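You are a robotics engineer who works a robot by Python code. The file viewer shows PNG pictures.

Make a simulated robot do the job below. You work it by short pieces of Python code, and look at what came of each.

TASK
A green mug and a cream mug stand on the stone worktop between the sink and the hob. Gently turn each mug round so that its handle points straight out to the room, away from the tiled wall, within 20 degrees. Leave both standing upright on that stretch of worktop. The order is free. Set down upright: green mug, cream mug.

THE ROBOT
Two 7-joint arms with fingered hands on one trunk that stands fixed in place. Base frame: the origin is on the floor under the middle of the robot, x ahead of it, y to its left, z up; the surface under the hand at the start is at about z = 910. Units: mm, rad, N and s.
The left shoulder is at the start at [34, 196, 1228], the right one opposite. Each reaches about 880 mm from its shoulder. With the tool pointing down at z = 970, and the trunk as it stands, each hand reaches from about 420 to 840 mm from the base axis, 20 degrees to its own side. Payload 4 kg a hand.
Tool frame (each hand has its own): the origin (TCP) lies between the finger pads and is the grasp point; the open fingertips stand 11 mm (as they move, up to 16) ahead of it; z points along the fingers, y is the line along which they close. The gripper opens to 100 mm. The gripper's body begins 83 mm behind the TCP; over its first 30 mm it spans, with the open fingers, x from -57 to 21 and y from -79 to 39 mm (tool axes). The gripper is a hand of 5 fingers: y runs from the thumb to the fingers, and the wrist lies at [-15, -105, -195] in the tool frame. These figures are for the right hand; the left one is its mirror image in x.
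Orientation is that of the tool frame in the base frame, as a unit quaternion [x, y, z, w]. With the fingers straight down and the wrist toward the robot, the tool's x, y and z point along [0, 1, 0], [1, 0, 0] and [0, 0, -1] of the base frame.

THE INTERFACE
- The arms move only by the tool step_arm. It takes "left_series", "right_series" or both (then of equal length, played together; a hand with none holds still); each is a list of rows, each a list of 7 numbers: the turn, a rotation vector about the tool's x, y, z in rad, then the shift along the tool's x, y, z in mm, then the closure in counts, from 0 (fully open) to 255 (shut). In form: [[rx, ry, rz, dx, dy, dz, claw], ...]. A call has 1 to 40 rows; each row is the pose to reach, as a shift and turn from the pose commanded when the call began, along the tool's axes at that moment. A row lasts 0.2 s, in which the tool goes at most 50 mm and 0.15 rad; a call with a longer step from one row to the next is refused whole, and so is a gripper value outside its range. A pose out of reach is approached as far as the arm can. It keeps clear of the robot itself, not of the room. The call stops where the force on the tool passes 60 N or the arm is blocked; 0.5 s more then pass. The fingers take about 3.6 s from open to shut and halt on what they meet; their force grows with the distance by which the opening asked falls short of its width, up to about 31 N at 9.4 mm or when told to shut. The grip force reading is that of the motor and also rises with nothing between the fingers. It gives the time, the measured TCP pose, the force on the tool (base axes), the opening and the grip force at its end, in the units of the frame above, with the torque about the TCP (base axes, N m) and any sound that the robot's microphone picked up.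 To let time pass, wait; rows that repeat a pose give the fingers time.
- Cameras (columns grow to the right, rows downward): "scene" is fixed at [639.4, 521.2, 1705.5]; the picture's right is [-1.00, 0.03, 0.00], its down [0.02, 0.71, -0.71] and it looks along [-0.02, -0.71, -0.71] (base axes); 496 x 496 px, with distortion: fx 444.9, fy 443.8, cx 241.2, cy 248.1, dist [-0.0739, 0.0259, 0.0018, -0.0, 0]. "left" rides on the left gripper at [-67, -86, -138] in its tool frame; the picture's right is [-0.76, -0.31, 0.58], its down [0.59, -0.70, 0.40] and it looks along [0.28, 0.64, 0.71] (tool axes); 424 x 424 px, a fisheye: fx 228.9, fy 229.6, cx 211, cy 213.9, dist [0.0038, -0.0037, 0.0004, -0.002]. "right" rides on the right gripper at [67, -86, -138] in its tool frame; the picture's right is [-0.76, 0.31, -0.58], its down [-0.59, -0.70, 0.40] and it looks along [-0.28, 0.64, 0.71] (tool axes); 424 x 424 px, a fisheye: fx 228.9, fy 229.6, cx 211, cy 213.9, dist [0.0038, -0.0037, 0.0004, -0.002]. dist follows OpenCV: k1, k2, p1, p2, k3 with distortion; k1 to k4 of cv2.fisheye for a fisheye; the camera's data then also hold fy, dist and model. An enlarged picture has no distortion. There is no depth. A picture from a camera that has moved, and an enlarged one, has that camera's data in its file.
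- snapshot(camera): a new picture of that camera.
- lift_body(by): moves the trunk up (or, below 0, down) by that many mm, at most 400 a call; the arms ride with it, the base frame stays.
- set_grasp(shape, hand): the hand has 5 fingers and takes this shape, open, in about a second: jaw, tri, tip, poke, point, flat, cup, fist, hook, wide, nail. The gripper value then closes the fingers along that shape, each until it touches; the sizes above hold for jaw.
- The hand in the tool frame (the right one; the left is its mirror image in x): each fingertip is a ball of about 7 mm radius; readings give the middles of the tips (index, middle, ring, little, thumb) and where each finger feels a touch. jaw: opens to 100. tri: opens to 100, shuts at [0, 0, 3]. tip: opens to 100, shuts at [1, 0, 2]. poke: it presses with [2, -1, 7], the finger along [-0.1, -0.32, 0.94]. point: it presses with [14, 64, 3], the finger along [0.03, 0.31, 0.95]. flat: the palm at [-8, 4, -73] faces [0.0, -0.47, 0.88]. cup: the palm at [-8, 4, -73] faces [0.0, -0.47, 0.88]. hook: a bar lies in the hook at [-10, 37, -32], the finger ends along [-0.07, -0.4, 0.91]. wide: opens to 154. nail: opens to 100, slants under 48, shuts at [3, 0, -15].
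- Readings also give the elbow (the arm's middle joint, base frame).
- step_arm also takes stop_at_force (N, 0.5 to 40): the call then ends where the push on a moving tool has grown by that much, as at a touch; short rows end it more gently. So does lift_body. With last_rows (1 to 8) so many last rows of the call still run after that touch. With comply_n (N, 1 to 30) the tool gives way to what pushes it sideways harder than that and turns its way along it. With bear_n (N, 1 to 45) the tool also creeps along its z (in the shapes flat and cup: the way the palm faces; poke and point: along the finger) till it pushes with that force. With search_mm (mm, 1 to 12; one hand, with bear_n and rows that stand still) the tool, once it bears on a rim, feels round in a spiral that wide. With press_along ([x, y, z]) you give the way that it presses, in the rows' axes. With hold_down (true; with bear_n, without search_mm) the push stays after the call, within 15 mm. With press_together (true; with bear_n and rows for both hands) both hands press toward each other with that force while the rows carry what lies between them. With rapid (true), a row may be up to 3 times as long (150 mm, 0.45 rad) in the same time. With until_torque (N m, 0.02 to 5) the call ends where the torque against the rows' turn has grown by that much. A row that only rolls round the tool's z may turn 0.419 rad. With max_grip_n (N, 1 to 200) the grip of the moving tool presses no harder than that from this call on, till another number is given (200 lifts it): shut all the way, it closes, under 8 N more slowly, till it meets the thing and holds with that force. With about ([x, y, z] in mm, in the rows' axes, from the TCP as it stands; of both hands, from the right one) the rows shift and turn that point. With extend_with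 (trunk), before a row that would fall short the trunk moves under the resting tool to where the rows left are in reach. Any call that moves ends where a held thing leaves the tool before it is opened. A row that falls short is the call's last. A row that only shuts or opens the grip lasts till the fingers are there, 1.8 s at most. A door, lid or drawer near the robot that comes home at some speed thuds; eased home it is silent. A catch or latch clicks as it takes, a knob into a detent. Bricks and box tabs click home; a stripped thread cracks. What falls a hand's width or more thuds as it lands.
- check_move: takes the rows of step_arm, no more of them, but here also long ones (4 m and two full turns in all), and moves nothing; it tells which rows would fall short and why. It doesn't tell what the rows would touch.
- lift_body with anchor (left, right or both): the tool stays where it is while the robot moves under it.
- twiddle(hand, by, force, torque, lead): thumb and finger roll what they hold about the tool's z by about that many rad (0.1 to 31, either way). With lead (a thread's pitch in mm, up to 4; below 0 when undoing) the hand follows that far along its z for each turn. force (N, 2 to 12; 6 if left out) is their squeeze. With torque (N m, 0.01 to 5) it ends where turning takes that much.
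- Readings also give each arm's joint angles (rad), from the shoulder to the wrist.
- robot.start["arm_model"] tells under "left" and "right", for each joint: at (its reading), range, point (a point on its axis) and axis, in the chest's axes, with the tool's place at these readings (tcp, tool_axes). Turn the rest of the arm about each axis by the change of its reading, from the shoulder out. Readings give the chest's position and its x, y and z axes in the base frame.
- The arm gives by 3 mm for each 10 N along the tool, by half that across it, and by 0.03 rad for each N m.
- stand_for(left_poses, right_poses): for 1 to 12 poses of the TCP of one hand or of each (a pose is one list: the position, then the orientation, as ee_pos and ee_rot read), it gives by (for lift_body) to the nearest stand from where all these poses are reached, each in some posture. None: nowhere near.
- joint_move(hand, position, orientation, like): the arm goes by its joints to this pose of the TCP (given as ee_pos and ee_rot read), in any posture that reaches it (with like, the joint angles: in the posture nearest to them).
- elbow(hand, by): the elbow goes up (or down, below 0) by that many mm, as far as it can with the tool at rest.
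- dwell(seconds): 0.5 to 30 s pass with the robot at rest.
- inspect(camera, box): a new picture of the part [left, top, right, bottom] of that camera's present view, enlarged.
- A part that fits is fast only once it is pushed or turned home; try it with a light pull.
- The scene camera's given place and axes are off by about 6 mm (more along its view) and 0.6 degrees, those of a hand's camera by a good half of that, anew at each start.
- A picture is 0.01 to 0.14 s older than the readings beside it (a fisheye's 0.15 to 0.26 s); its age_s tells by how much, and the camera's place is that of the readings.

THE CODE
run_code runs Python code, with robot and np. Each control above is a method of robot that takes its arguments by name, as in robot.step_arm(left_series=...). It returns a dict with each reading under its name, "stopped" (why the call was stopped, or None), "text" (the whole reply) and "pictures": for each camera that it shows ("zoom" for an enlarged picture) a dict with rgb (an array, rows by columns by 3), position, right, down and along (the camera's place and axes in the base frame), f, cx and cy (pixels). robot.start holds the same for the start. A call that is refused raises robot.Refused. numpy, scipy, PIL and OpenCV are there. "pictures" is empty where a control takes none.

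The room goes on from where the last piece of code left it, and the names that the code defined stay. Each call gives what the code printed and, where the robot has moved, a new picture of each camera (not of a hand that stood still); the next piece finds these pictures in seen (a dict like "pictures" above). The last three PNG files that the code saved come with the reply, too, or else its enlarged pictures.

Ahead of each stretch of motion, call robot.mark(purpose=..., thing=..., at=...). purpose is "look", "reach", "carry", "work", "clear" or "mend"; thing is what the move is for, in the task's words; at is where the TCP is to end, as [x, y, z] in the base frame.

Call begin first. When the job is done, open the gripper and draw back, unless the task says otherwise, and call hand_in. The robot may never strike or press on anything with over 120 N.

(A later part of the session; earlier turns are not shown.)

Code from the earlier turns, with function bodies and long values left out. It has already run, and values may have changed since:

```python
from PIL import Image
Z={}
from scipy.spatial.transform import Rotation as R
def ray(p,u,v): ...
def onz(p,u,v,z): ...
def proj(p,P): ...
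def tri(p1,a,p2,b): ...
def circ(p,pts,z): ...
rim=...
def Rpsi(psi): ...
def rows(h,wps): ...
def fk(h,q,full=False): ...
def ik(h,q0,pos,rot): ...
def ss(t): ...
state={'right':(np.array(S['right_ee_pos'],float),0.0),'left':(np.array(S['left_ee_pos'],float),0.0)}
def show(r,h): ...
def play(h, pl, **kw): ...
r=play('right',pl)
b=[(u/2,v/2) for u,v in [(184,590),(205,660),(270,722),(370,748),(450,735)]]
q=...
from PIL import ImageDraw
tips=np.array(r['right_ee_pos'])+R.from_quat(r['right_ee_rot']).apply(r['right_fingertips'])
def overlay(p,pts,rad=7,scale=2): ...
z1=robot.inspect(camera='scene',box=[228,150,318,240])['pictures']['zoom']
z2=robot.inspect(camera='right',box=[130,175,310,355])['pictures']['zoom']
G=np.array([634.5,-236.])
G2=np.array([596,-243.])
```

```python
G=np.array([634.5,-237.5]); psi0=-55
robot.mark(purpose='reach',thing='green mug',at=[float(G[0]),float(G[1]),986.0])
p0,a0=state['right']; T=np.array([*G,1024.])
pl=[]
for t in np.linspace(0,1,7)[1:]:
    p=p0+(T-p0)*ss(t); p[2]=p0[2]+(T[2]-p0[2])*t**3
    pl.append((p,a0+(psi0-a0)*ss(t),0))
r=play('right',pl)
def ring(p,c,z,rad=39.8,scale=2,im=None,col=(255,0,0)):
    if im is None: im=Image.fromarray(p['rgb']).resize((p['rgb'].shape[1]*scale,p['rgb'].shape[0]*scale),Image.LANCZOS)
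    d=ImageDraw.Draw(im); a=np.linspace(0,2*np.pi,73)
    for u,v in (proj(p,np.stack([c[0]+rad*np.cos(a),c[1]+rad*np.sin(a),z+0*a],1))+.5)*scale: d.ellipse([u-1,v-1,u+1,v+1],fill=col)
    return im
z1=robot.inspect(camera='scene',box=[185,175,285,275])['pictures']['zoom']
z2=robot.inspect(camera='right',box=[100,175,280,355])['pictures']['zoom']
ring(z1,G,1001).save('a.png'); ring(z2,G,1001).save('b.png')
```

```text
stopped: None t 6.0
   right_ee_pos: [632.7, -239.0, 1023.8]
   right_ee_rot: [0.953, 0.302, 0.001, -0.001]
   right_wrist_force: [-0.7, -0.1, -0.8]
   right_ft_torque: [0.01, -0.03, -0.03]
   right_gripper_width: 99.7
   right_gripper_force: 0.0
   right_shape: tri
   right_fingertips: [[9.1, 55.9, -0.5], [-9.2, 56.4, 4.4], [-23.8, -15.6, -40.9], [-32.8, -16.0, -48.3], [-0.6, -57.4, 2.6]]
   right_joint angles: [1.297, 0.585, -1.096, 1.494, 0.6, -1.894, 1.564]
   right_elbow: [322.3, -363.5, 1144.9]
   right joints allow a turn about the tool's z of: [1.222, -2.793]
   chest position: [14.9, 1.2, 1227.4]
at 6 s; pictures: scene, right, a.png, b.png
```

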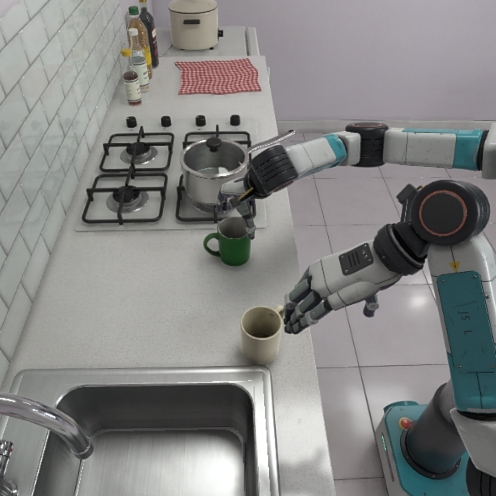

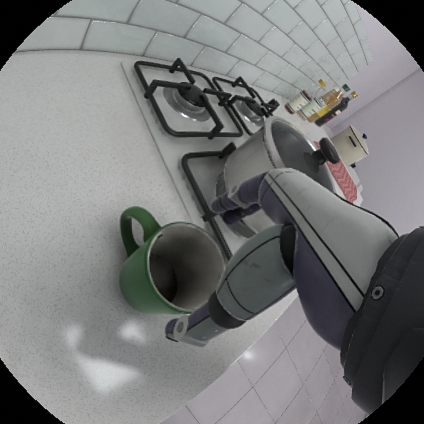

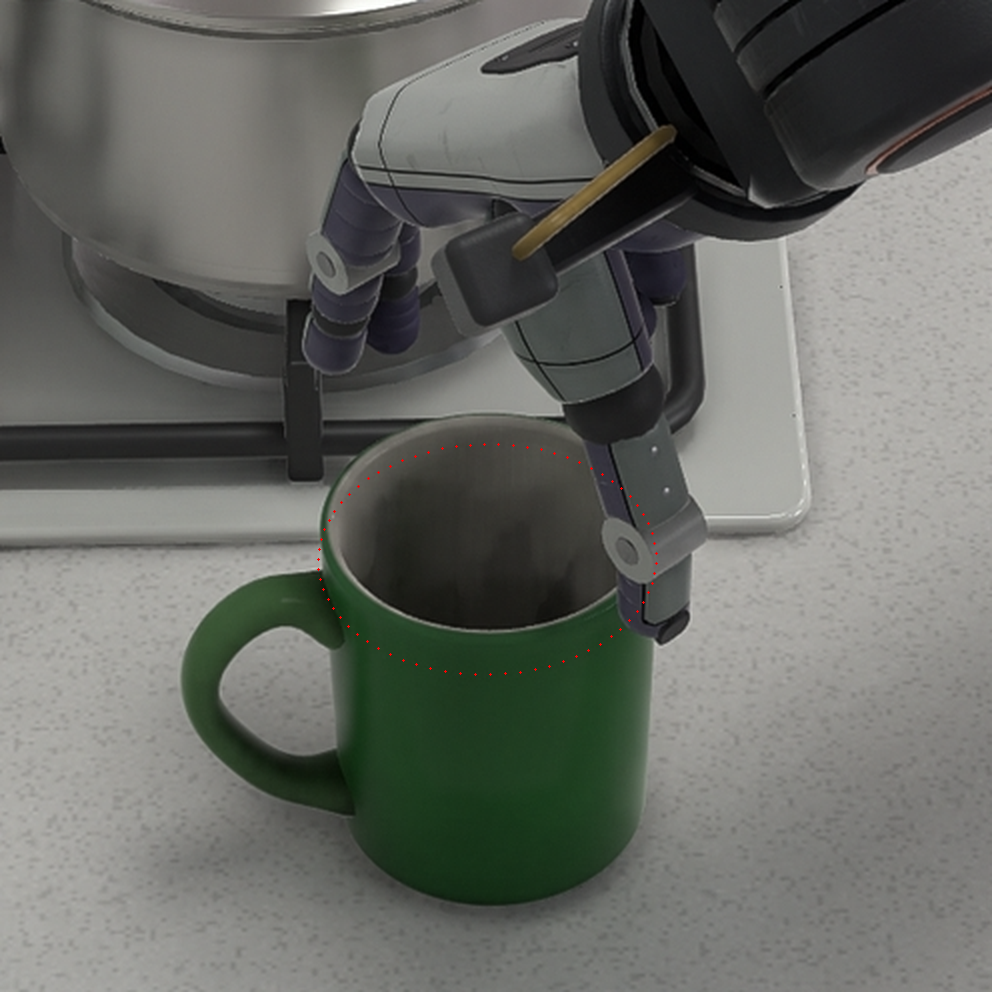

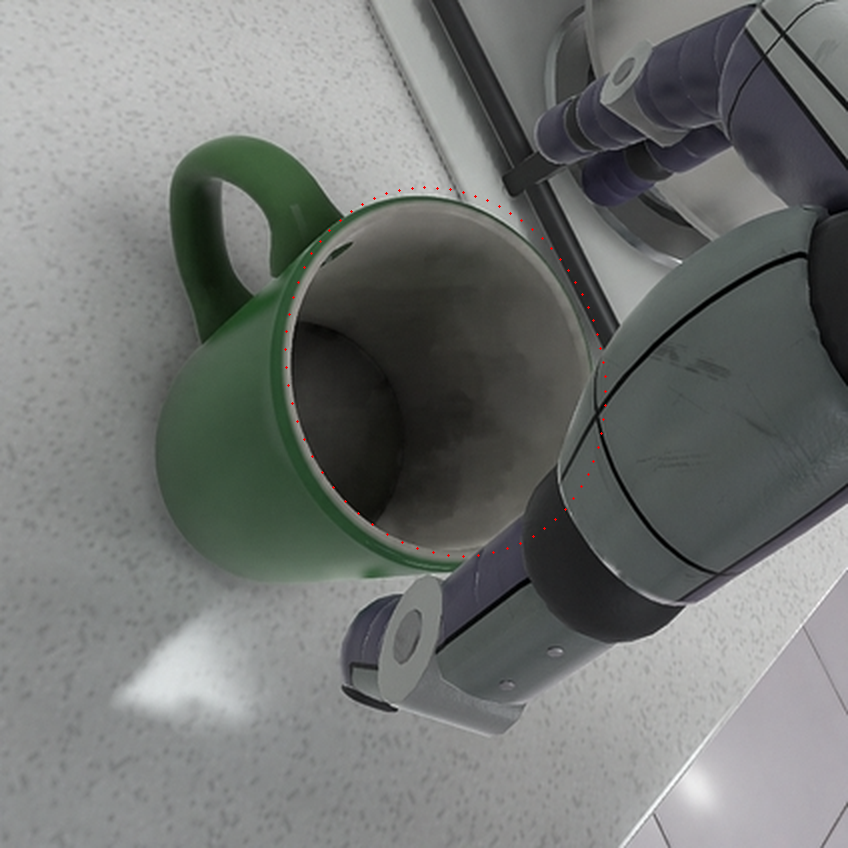

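```python
G=np.array([634.5,-235.8])
p0,a0=state['right']; T=np.array([*G,985.])
r=play('right',[(p0+(T-p0)*t,psi0,0) for t in np.linspace(0,1,8)[1:]],stop_at_force=5)
if not r['stopped']:
    r=play('right',[(T,psi0,255)],max_grip_n=14)
z1=robot.inspect(camera='scene',box=[185,175,285,275])['pictures']['zoom']
z2=robot.inspect(camera='right',box=[100,175,280,355])['pictures']['zoom']
ring(z1,G,1001).save('a.png'); ring(z2,G,1001).save('b.png')
```

```text
stopped: None t 8.0
   right_ee_pos: [633.4, -236.7, 984.4]
   right_ee_rot: [0.953, 0.302, 0.001, -0.001]
   right_wrist_force: [0.7, -0.4, 0.1]
   right_ft_torque: [-0.02, 0.04, 0.05]
   right_gripper_width: 99.7
   right_gripper_force: 0.1
   right_shape: tri
   right_fingertips: [[9.1, 55.9, -0.5], [-9.2, 56.4, 4.4], [-23.8, -15.6, -40.9], [-32.8, -16.0, -48.3], [-0.6, -57.4, 2.6]]
   right_joint angles: [1.234, 0.578, -1.108, 1.477, 0.562, -1.836, 1.588]
   right_elbow: [320.1, -357.6, 1124.6]
   right joints allow a turn about the tool's z of: [1.222, -2.793]
   chest position: [15.0, 1.1, 1227.4]
stopped: None t 10.1
   right_ee_pos: [633.1, -236.4, 984.4]
   right_ee_rot: [0.953, 0.302, -0.001, -0.001]
   right_wrist_force: [0.2, 0.0, 0.0]
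   right_mean force: [0.15, -0.18, 0.34]
   right_ft_torque: [0.16, 0.11, 0.02]
   right_gripper_width: 69.8
   right_gripper_force: 13.9
   right_shape: tri
   right_fingertips: [[8.5, 44.4, 3.0], [-8.2, 38.6, 3.6], [-23.1, -18.1, -45.8], [-31.9, -16.0, -55.1], [-0.2, -47.4, 3.0]]
   right_touch: [[9.2, 34.9, -19.9], [-7.7, 34.0, 3.5], -, -, [0.7, -42.5, 2.6]]
   right_joint angles: [1.234, 0.578, -1.108, 1.477, 0.565, -1.836, 1.588]
   right_elbow: [320.1, -357.6, 1124.6]
   right joints allow a turn about the tool's z of: [1.222, -2.793]
   chest position: [14.9, 1.1, 1227.4]
at 10 s; pictures: scene, right, a.png, b.png
```

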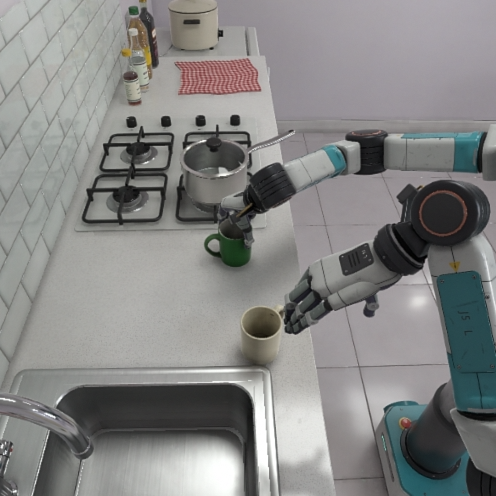

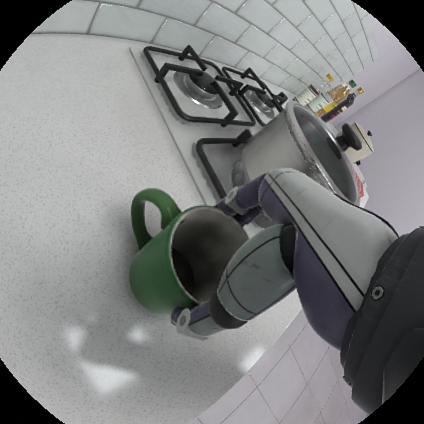

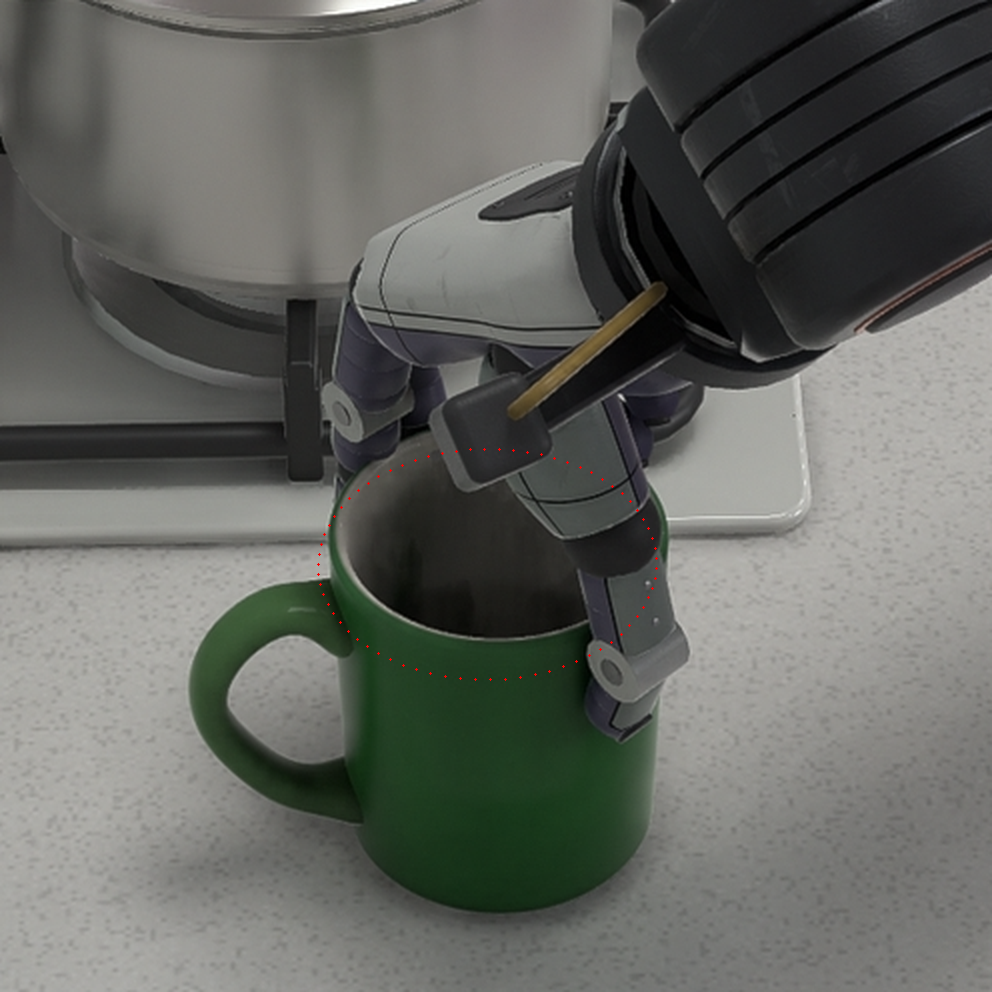

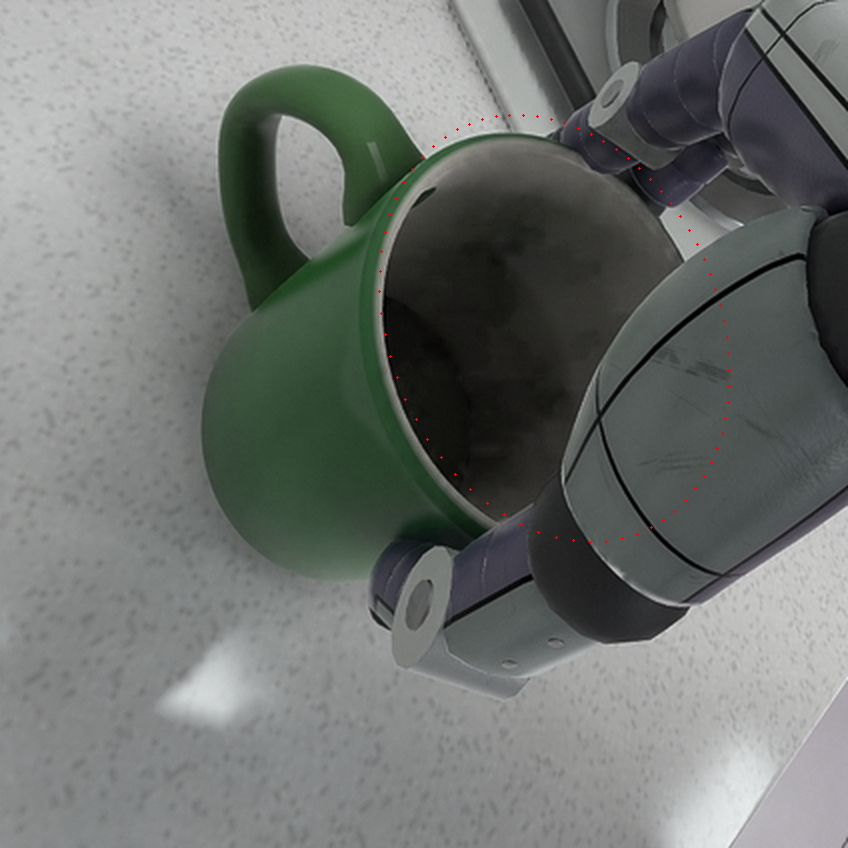

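```python
G2=np.array([596,-243.])
robot.mark(purpose='carry',thing='green mug',at=[float(G2[0]),float(G2[1]),985.0])
zb=z2
r=play('right',[([*G,985+dz],psi0,255) for dz in (3,9,15)])
z1=robot.inspect(camera='scene',box=[185,175,285,275])['pictures']['zoom']
z2=robot.inspect(camera='right',box=[100,175,280,355])['pictures']['zoom']
Image.fromarray(z1['rgb']).save('a.png'); Image.fromarray(np.hstack([zb['rgb'],z2['rgb']])).save('b.png')
pl=[]
N=30
for t in np.linspace(0,1,N+1)[1:]:
    s=0.25*t+0.75*ss(t)
    pl.append(([*(G+(G2-G)*ss(t*1.25)),1000],psi0+166*s,255))
print(robot.check_move(right_series=rows('right',[(p,Rpsi(a),c) for p,a,c in pl]))['text'])
```

```text
stopped: None t 11.3
   right_ee_pos: [633.3, -236.1, 999.6]
   right_ee_rot: [0.953, 0.301, 0.0, 0.001]
   right_wrist_force: [-0.3, 0.7, -3.0]
   right_ft_torque: [0.01, 0.03, 0.0]
   right_gripper_width: 69.7
   right_gripper_force: 13.8
   right_shape: tri
   right_fingertips: [[8.5, 44.4, 3.0], [-8.2, 38.6, 3.6], [-23.3, -19.2, -55.2], [-31.0, -17.6, -61.8], [-0.2, -47.4, 3.0]]
   right_touch: [[8.9, 34.5, -19.9], [-6.5, 34.6, 4.8], -, -, [-0.1, -41.6, 3.2]]
   right_joint angles: [1.267, 0.583, -1.119, 1.484, 0.588, -1.855, 1.588]
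   right_elbow: [321.6, -363.6, 1140.0]
   right joints allow a turn about the tool's z of: [1.222, -2.793]
   chest position: [15.2, 1.0, 1227.7]
every row is in reach
right fingertips at the last pose, as now bent (base frame): [[570.0, -206.0, 998.0], [589.0, -204.0, 997.0], [623.0, -253.0, 1056.0], [630.0, -248.0, 1063.0], [611.0, -287.0, 998.0]]
at 11 s; pictures: scene, right, a.png, b.png
```

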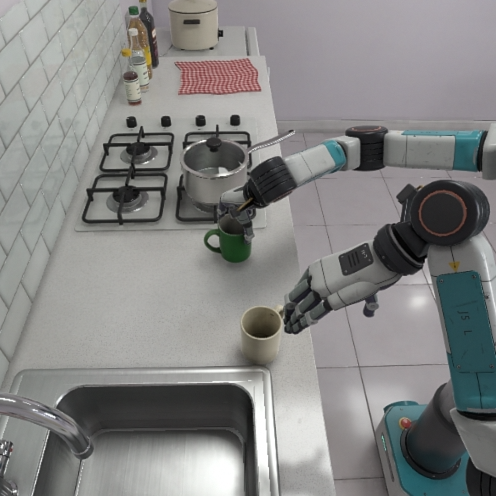

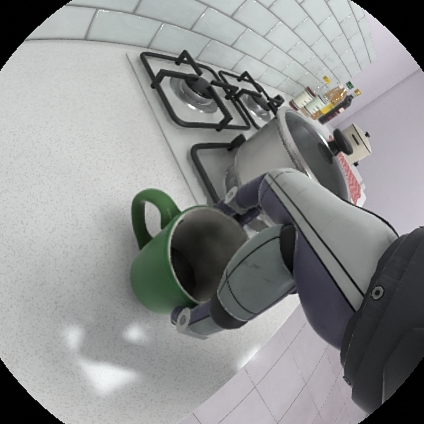

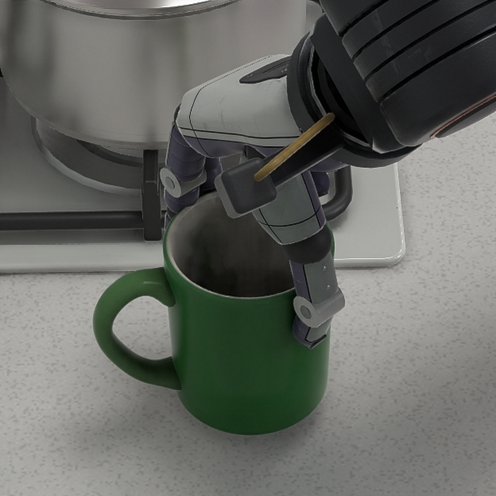

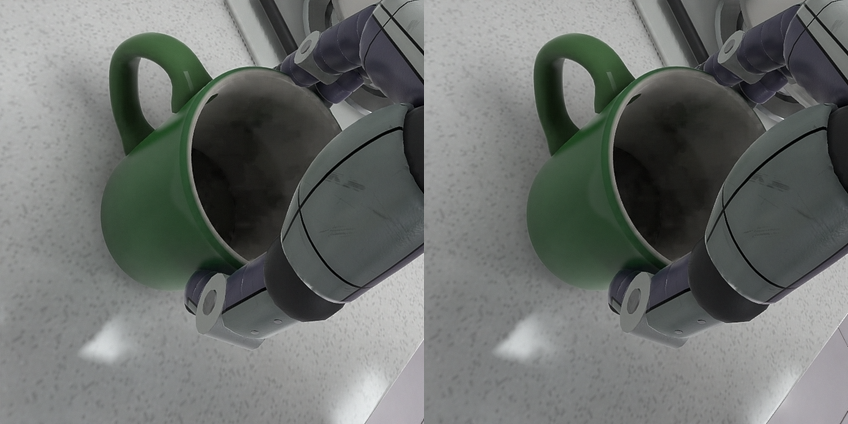

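```python
r=play('right',pl)
z1=robot.inspect(camera='scene',box=[205,175,305,275])['pictures']['zoom']
z2=robot.inspect(camera='right',box=[100,175,280,355])['pictures']['zoom']
Image.fromarray(z1['rgb']).resize((992,992),Image.LANCZOS).save('a.png'); Image.fromarray(np.hstack([zb['rgb'],z2['rgb']])).save('b.png')
```

```text
stopped: None t 17.7
   right_ee_pos: [593.7, -242.8, 1001.0]
   right_ee_rot: [-0.181, 0.983, 0.0, 0.0]
   right_wrist_force: [0.3, -0.2, -2.2]
   right_ft_torque: [-0.02, -0.03, -0.01]
   right_gripper_width: 69.0
   right_gripper_force: 13.9
   right_shape: tri
   right_fingertips: [[8.5, 44.4, 3.0], [-8.2, 38.6, 3.6], [-23.3, -19.2, -55.2], [-31.0, -17.6, -61.8], [-0.2, -47.4, 3.0]]
   right_touch: [[9.2, 35.2, -19.7], [-8.5, 34.1, 4.0], -, -, [-0.2, -41.8, 3.2]]
   right_joint angles: [1.363, 0.583, -1.047, 0.843, 1.805, -1.789, -1.642]
   right_elbow: [329.0, -359.2, 1165.4]
   right joints allow a turn about the tool's z of: [4.712, -0.524]
   chest position: [15.2, 1.2, 1227.8]
at 18 s; pictures: scene, right, a.png, b.png
```

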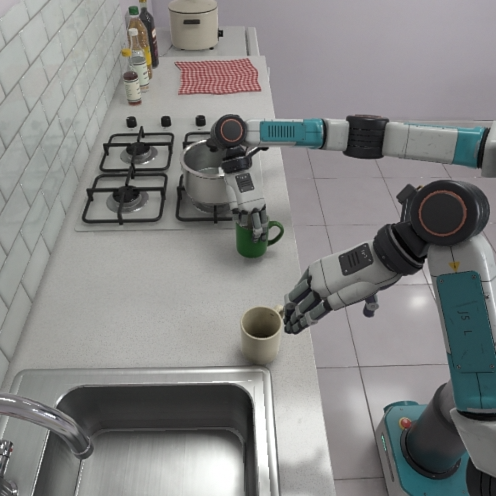

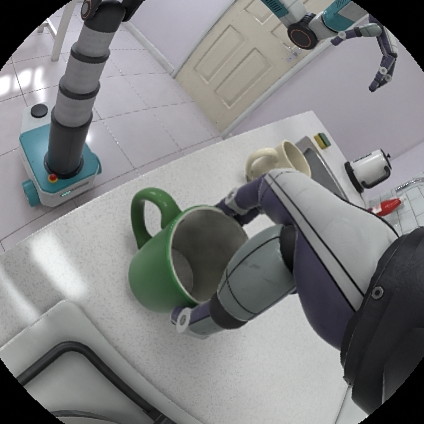

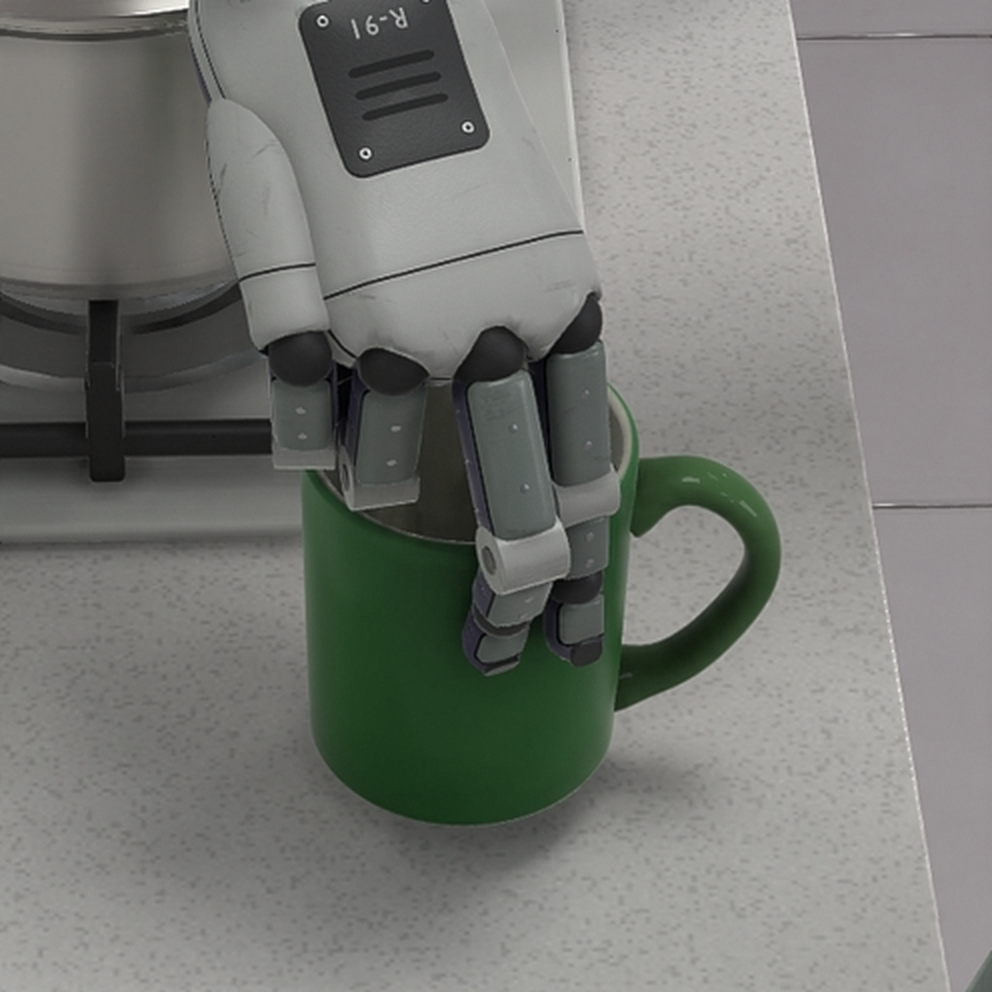

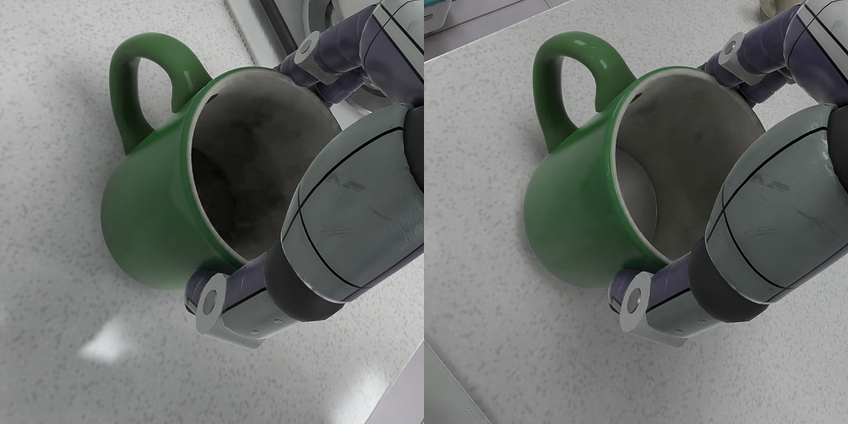

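```python
psi1=state['right'][1]
r=play('right',[([*G2,z],psi1,255) for z in (996,992,989,987,985.5,984,983,982)],stop_at_force=4)
```

```text
stopped: stopped in row 8 (right hand): the force on the tool changed by as much as was asked; the commanded pose now lies on the row's line, as far along as the tool got t 20.1
   right_ee_pos: [594.4, -243.4, 986.6]
   right_ee_rot: [-0.18, 0.984, -0.002, 0.001]
   right_wrist_force: [-0.8, 0.8, -0.8]
   right_ft_torque: [0.04, 0.02, 0.01]
   right_gripper_width: 72.7
   right_gripper_force: 14.4
   right_shape: tri
   right_fingertips: [[9.0, 45.5, 2.6], [-8.2, 38.6, 3.6], [-23.3, -19.2, -55.2], [-31.0, -17.6, -61.8], [-1.0, -46.1, 3.1]]
   right_touch: [[8.9, 34.9, -19.7], [-8.0, 35.1, 4.8], -, -, [-0.5, -40.2, 3.0]]
   right_joint angles: [1.339, 0.579, -1.045, 0.834, 1.792, -1.772, -1.66]
   right_elbow: [330.2, -362.6, 1161.9]
   right joints allow a turn about the tool's z of: [4.712, -0.524]
   chest position: [15.0, 1.1, 1227.8]
   stopped in row 8 (right hand): the force on the tool changed by as much as was asked; the commanded pose now lies on the row's line, as far along as the tool got
at 20 s; pictures: scene, right
```

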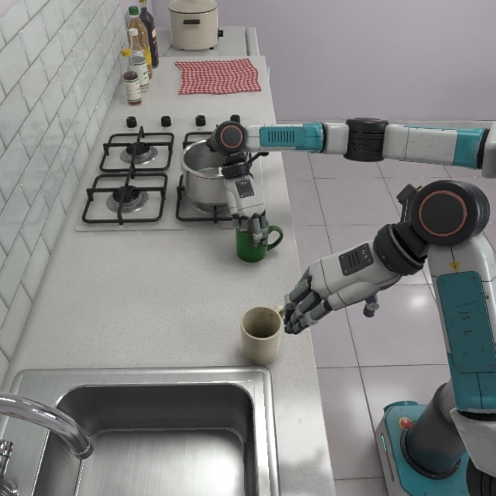

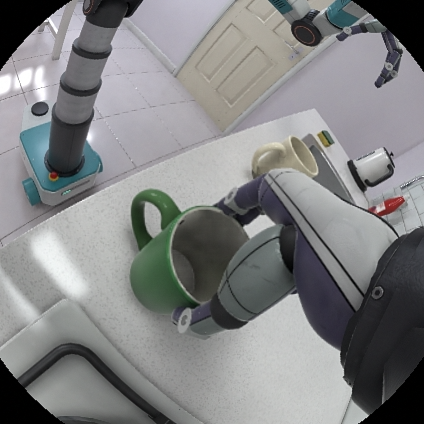

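```python
E=np.array([480,-330,1110.])
robot.mark(purpose='clear',thing='green mug',at=E.tolist())
p0,a0=state['right']; p1=p0-[0,0,1.0]
r=play('right',[(p1,a0,255),(p1,a0,0)])
if r['right_gripper_width']>95:
    pl=[]
    N=13
    for t in np.linspace(0,1,N+1)[1:]:
        s=ss((t-0.3)/0.7); p=p1+(E-p1)*s; p[2]=p1[2]+(E[2]-p1[2])*ss(t/0.75)
        pl.append((p,a0+(65-a0)*s,0))
    print([ (p.round(0).tolist(),round(a)) for p,a,c in pl])
    r=play('right',pl)
Z['sg3']=robot.inspect(camera='scene',box=[217,200,297,280])['pictures']['zoom']
Z['sc3']=robot.inspect(camera='scene',box=[225,290,305,370])['pictures']['zoom']
Image.fromarray(np.hstack([Z['sg3']['rgb'],Z['sc3']['rgb']])).save('a.png')
```

```text
stopped: None t 22.0
   right_ee_pos: [593.8, -242.7, 984.2]
   right_ee_rot: [-0.181, 0.984, 0.002, -0.002]
   right_wrist_force: [-0.4, 0.4, -0.3]
   right_ft_torque: [0.02, -0.02, 0.02]
   right_gripper_width: 99.1
   right_gripper_force: 0.2
   right_shape: tri
   right_fingertips: [[8.6, 55.7, 0.1], [-9.4, 56.9, 2.4], [-24.7, -16.9, -43.1], [-33.2, -17.5, -51.5], [0.0, -58.3, 2.7]]
   right_joint angles: [1.337, 0.574, -1.042, 0.822, 1.796, -1.775, -1.667]
   right_elbow: [329.4, -360.4, 1160.3]
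   right joints allow a turn about the tool's z of: [4.712, -0.524]
   chest position: [14.9, 1.1, 1227.8]
[([594.0, -243.0, 989.0], 111), ([594.0, -243.0, 999.0], 111), ([594.0, -243.0, 1014.0], 111), ([594.0, -243.0, 1031.0], 111), ([590.0, -247.0, 1050.0], 109), ([579.0, -255.0, 1069.0], 105), ([564.0, -267.0, 1086.0], 98), ([546.0, -280.0, 1099.0], 91), ([527.0, -295.0, 1108.0], 84), ([509.0, -308.0, 1110.0], 77), ([494.0, -319.0, 1110.0], 71), ([484.0, -327.0, 1110.0], 67), ([480.0, -330.0, 1110.0], 65)]
stopped: None t 25.1
   right_ee_pos: [481.1, -329.1, 1107.9]
   right_ee_rot: [0.213, 0.977, 0.0, -0.001]
   right_wrist_force: [0.1, -0.1, 0.6]
   right_ft_torque: [0.01, 0.01, 0.03]
   right_gripper_width: 99.1
   right_gripper_force: 0.2
   right_shape: tri
   right_fingertips: [[8.9, 54.3, -0.2], [-9.4, 56.9, 2.4], [-23.1, -16.2, -41.1], [-34.5, -16.6, -48.5], [0.0, -58.3, 2.7]]
   right_joint angles: [1.223, 1.244, -0.852, 1.686, 1.915, -1.44, -0.71]
   right_elbow: [163.8, -513.4, 1197.0]
   right joints allow a turn about the tool's z of: [3.665, -2.269]
   chest position: [15.0, 1.0, 1227.9]
at 25 s; pictures: scene, right, a.png
```

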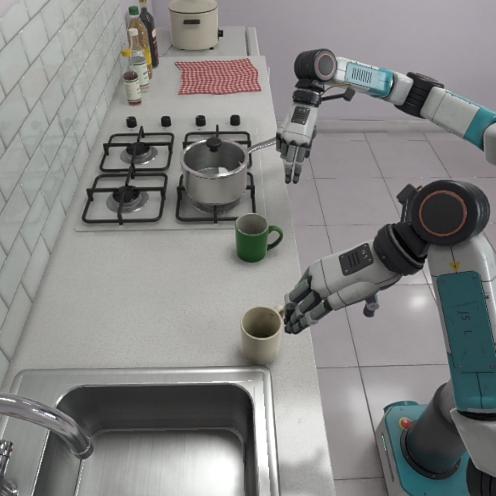

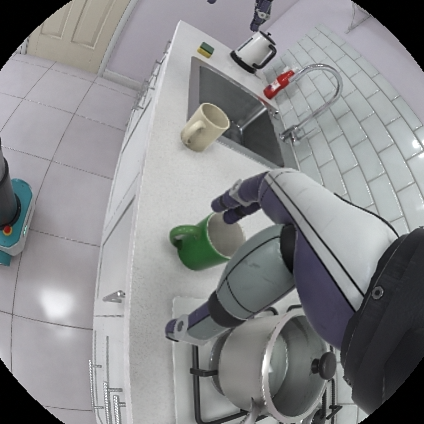

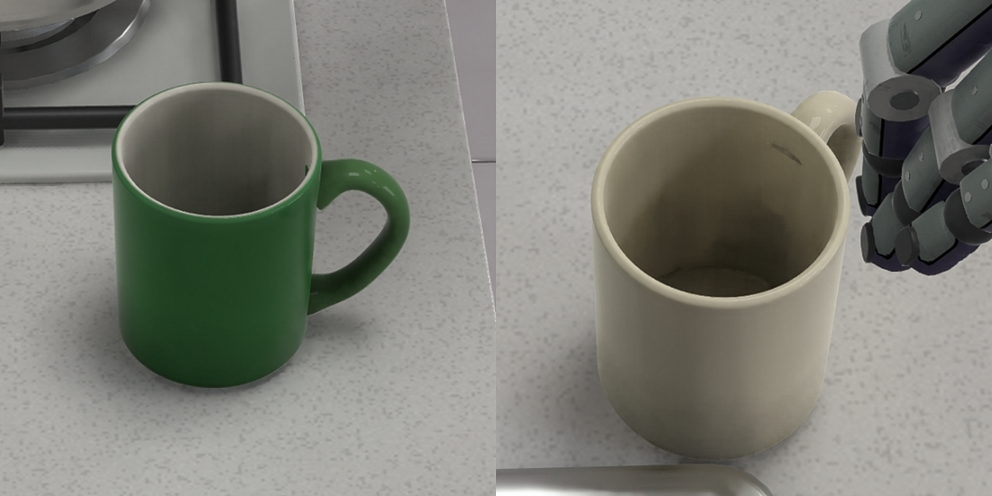

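```python
C=np.array([585,31.]); psiL=-20
robot.mark(purpose='reach',thing='cream mug',at=[585.0,31.0,985.0])
r=robot.set_grasp(shape='tri',hand='left')
p0=state['left'][0]; T=np.array([*C,1028.])
pl=[]
for t in np.linspace(0,1,12)[1:]:
    s=ss(t/0.85); p=p0+(T-p0)*s; p[2]=p0[2]+(T[2]-p0[2])*ss(t)
    pl.append((p,psiL*s,0))
r=play('left',pl)
z1=robot.inspect(camera='scene',box=[205,260,325,380])['pictures']['zoom']
z2=robot.inspect(camera='left',box=[144,175,324,355])['pictures']['zoom']
ring(z1,C,1002).save('a.png'); ring(z2,C,1002).save('b.png')
```

```text
stopped: None t 29.1
   left_ee_pos: [584.3, 29.3, 1029.2]
   left_ee_rot: [0.817, 0.576, 0.0, -0.002]
   left_wrist_force: [0.2, 0.7, 0.9]
   left_ft_torque: [0.01, 0.0, 0.02]
   left_gripper_width: 99.8
   left_gripper_force: 0.0
   left_shape: tri
   left_fingertips: [[-9.1, 54.8, 0.0], [9.3, 57.3, 3.8], [24.5, -16.2, -40.1], [33.6, -14.9, -47.9], [-0.3, -58.7, 2.4]]
   left_joint angles: [1.23, 0.492, -1.066, 1.745, 0.836, -1.443, 0.719]
   left_elbow: [330.7, 335.6, 1122.5]
   left joints allow a turn about the tool's z of: [2.269, -2.618]
   chest position: [14.9, 1.0, 1227.5]
at 29 s; pictures: scene, left, a.png, b.png
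```

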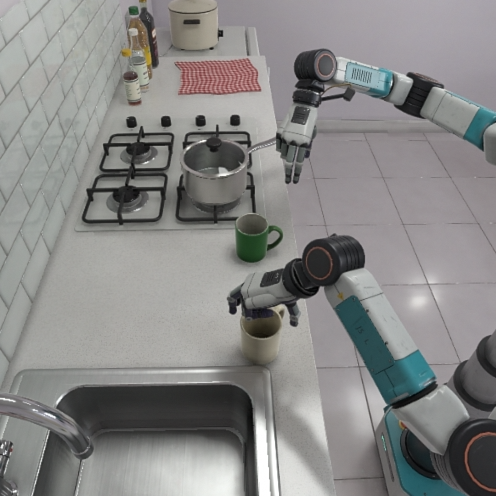

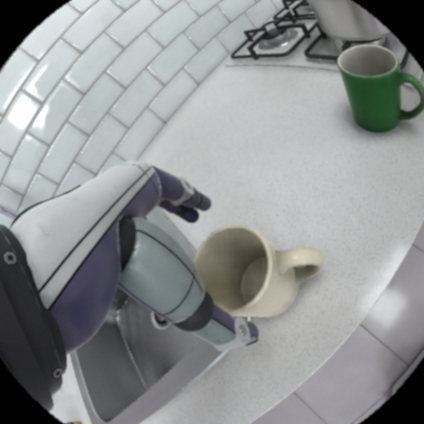

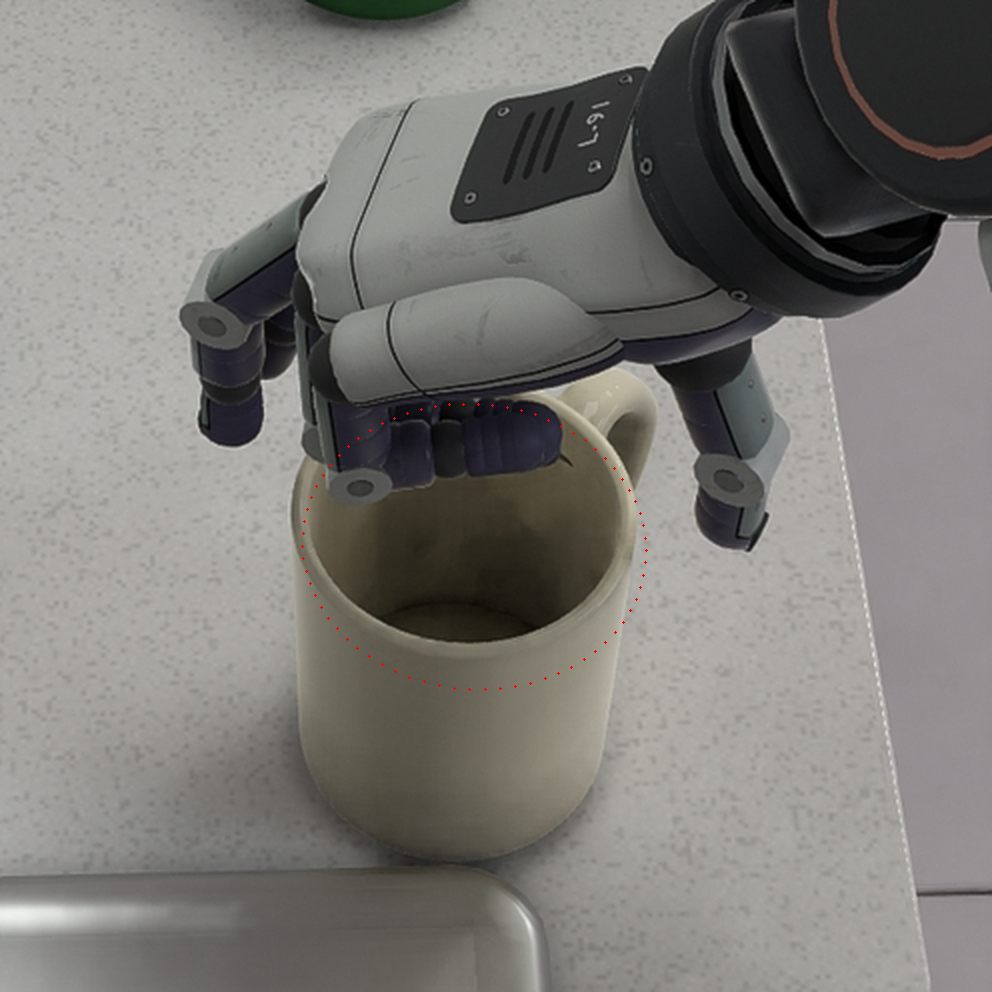

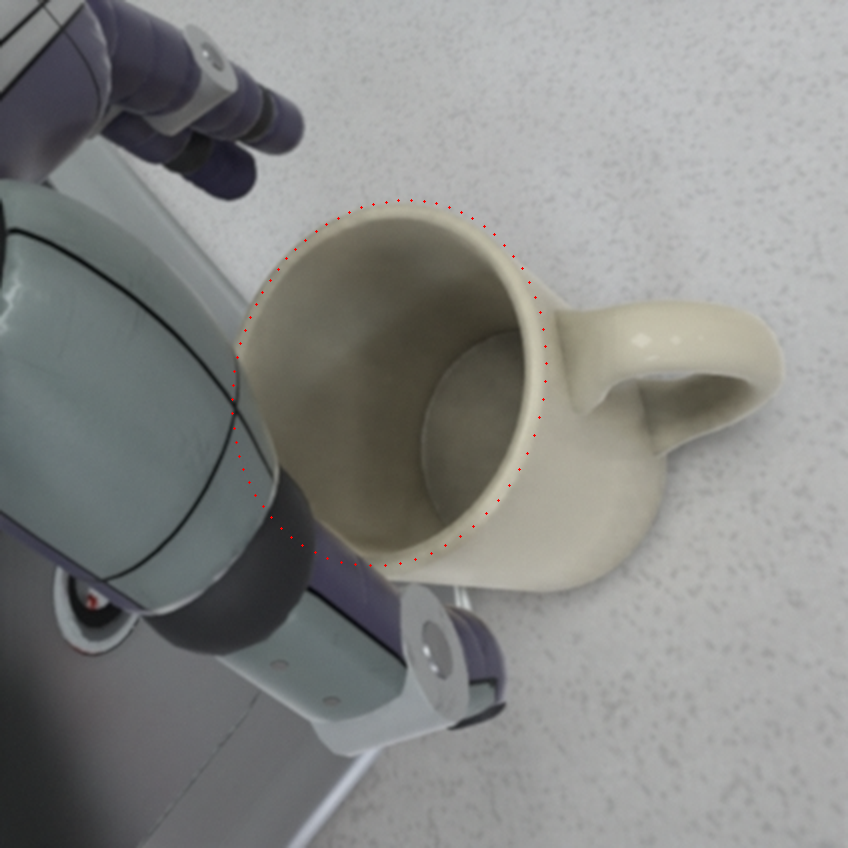

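```python
for z in (990,995,1000):
    h=onz(z2,660/2,338/2,z); print(z,h.round(1),np.degrees(np.arctan2(h[1]-31,h[0]-584.5))%360)
p0,a0=state['left']; T=np.array([587.5,31.3,985.5])
r=play('left',[(p0+(T-p0)*t,psiL,0) for t in np.linspace(0,1,9)[1:]],stop_at_force=5)
if not r['stopped']:
    r=play('left',[(T,psiL,255)],max_grip_n=14)
z1=robot.inspect(camera='scene',box=[205,260,325,380])['pictures']['zoom']
zb=robot.inspect(camera='left',box=[144,175,324,355])['pictures']['zoom']
ring(z1,C,1002).save('a.png'); ring(zb,C,1002).save('b.png')
```

```text
990 [545.  -12.1 990. ] 227.50557694059933
995 [543.2 -11.9 995. ] 226.0631364393504
1000 [ 541.3  -11.7 1000. ] 224.67493987873056
stopped: None t 31.2
   left_ee_pos: [587.9, 30.4, 986.3]
   left_ee_rot: [0.817, 0.576, 0.0, -0.002]
   left_wrist_force: [-0.7, -0.3, 0.0]
   left_ft_torque: [0.02, -0.03, -0.01]
   left_gripper_width: 99.8
   left_gripper_force: 0.0
   left_shape: tri
   left_fingertips: [[-9.1, 54.8, 0.0], [9.3, 57.3, 3.8], [24.5, -16.2, -40.1], [33.6, -14.9, -47.9], [-0.3, -58.7, 2.4]]
   left_joint angles: [1.164, 0.497, -1.091, 1.723, 0.778, -1.37, 0.71]
   left_elbow: [325.1, 338.8, 1102.2]
   left joints allow a turn about the tool's z of: [2.094, -2.443]
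   chest position: [15.0, 1.0, 1227.5]
stopped: None t 33.3
   left_ee_pos: [588.1, 29.9, 989.3]
   left_ee_rot: [0.817, 0.576, 0.0, -0.002]
   left_wrist_force: [1.2, -0.4, 2.8]
   left_mean force: [0.58, -0.28, 0.61]
   left_ft_torque: [0.06, 0.1, 0.04]
   left_gripper_width: 71.1
   left_gripper_force: 14.2
   left_shape: tri
   left_fingertips: [[-8.6, 41.9, 4.3], [9.1, 38.5, 4.4], [23.0, -18.1, -45.6], [31.0, -17.1, -55.9], [0.3, -47.6, 2.6]]
   left_touch: [[-7.8, 33.7, -17.0], [8.4, 34.0, 4.9], -, -, [0.1, -42.4, 2.7]]
   left_joint angles: [1.166, 0.496, -1.089, 1.721, 0.782, -1.372, 0.71]
   left_elbow: [325.1, 338.8, 1102.2]
   left joints allow a turn about the tool's z of: [2.094, -2.443]
   chest position: [14.8, 0.9, 1227.6]
at 33 s; pictures: scene, left, a.png, b.png
```

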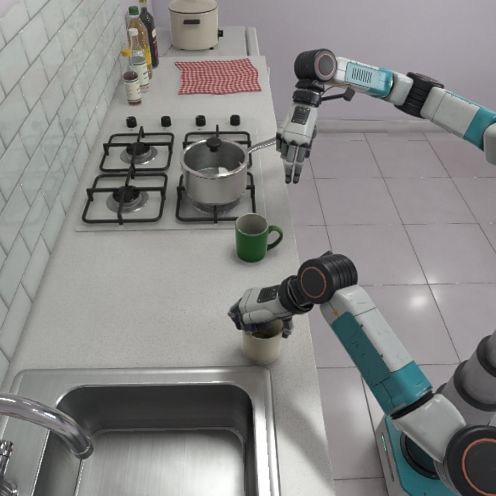

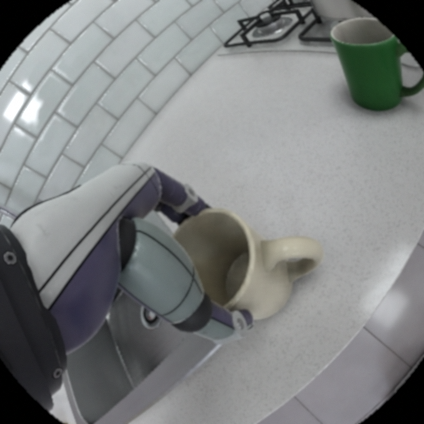

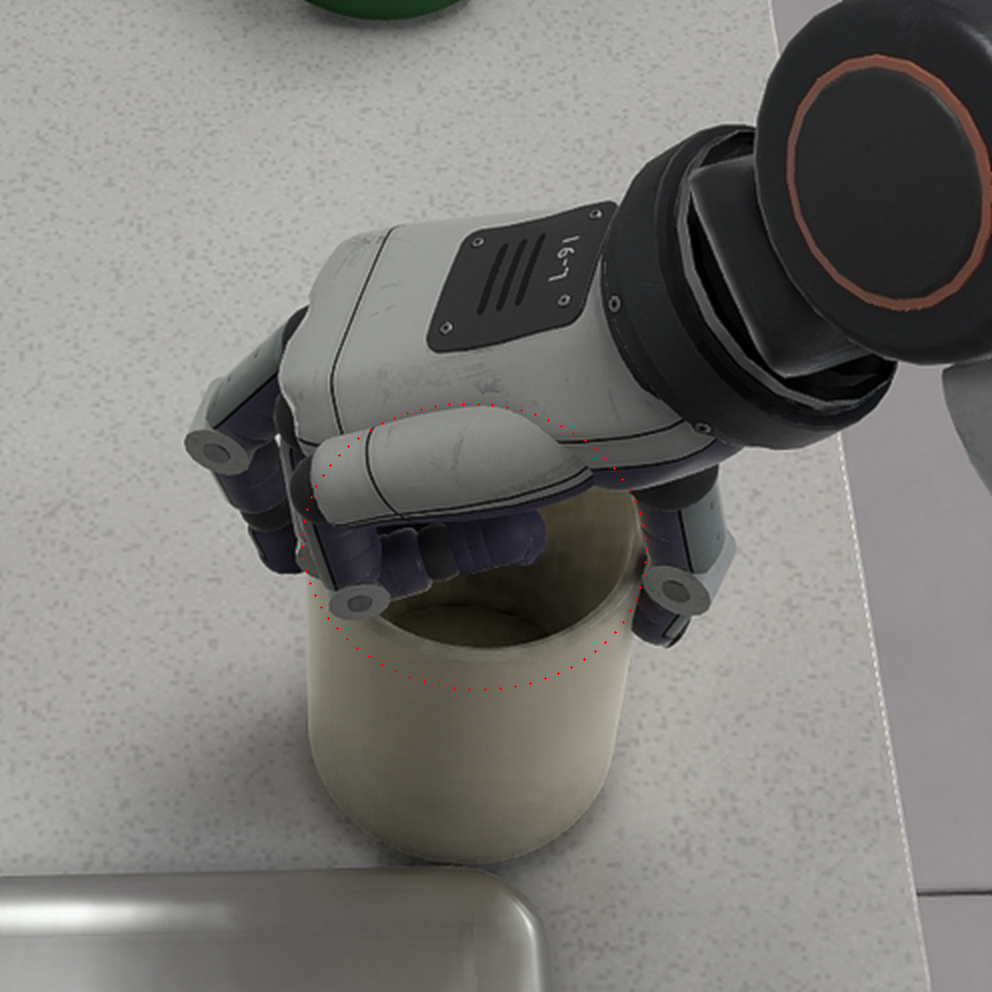

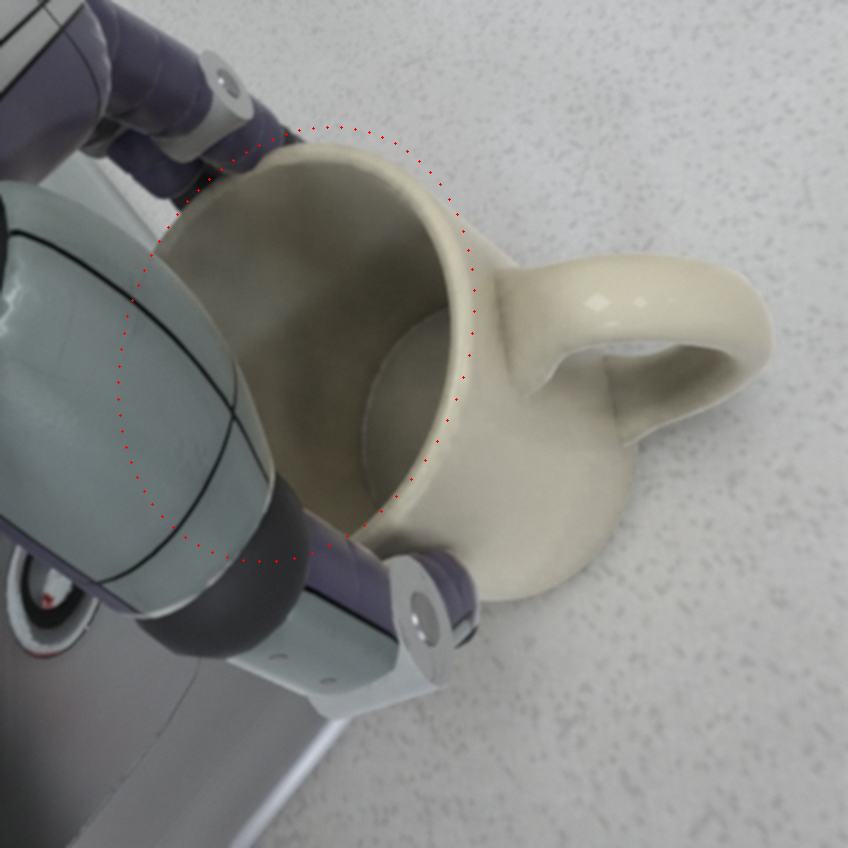

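```python
C2=np.array([587,14.]); psiL2=psiL-48
robot.mark(purpose='carry',thing='cream mug',at=[587.0,14.0,987.0])
p0=state['left'][0]
pl=[(p0+[0,0,dz],psiL,255) for dz in (4,10)]
for t in np.linspace(0,1,12)[1:]:
    s=ss(t); pl.append(([*(p0[:2]+(C2-p0[:2])*s),p0[2]+min(17,10+50*t)],psiL+(psiL2-psiL)*s,255))
r=play('left',pl)
z1=robot.inspect(camera='scene',box=[205,260,325,380])['pictures']['zoom']
z2=robot.inspect(camera='left',box=[144,175,324,355])['pictures']['zoom']
z3=robot.inspect(camera='right',box=[165,85,245,165])['pictures']['zoom']
Image.fromarray(z1['rgb']).save('a.png'); Image.fromarray(np.hstack([zb['rgb'],z2['rgb'],z3['rgb']])).save('b.png')
```

```text
stopped: None t 36.2
   left_ee_pos: [587.5, 13.7, 1003.6]
   left_ee_rot: [0.981, 0.193, -0.001, 0.001]
   left_wrist_force: [-0.4, -0.6, -4.0]
   left_ft_torque: [-0.03, -0.02, 0.03]
   left_gripper_width: 71.4
   left_gripper_force: 13.8
   left_shape: tri
   left_fingertips: [[-9.2, 40.6, 4.3], [9.2, 37.8, 3.8], [23.1, -18.4, -55.5], [31.7, -17.5, -61.7], [-0.2, -47.7, 4.3]]
   left_touch: [[-7.9, 32.9, -17.0], [8.2, 32.4, 4.2], -, -, [0.0, -43.4, 3.5]]
   left_joint angles: [1.225, 0.463, -1.037, 1.456, 1.384, -1.246, -0.347]
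   left_elbow: [333.8, 325.1, 1119.1]
   left joints allow a turn about the tool's z of: [1.222, -3.316]
   chest position: [15.2, 1.0, 1227.9]
at 36 s; pictures: scene, left, a.png, b.png
```

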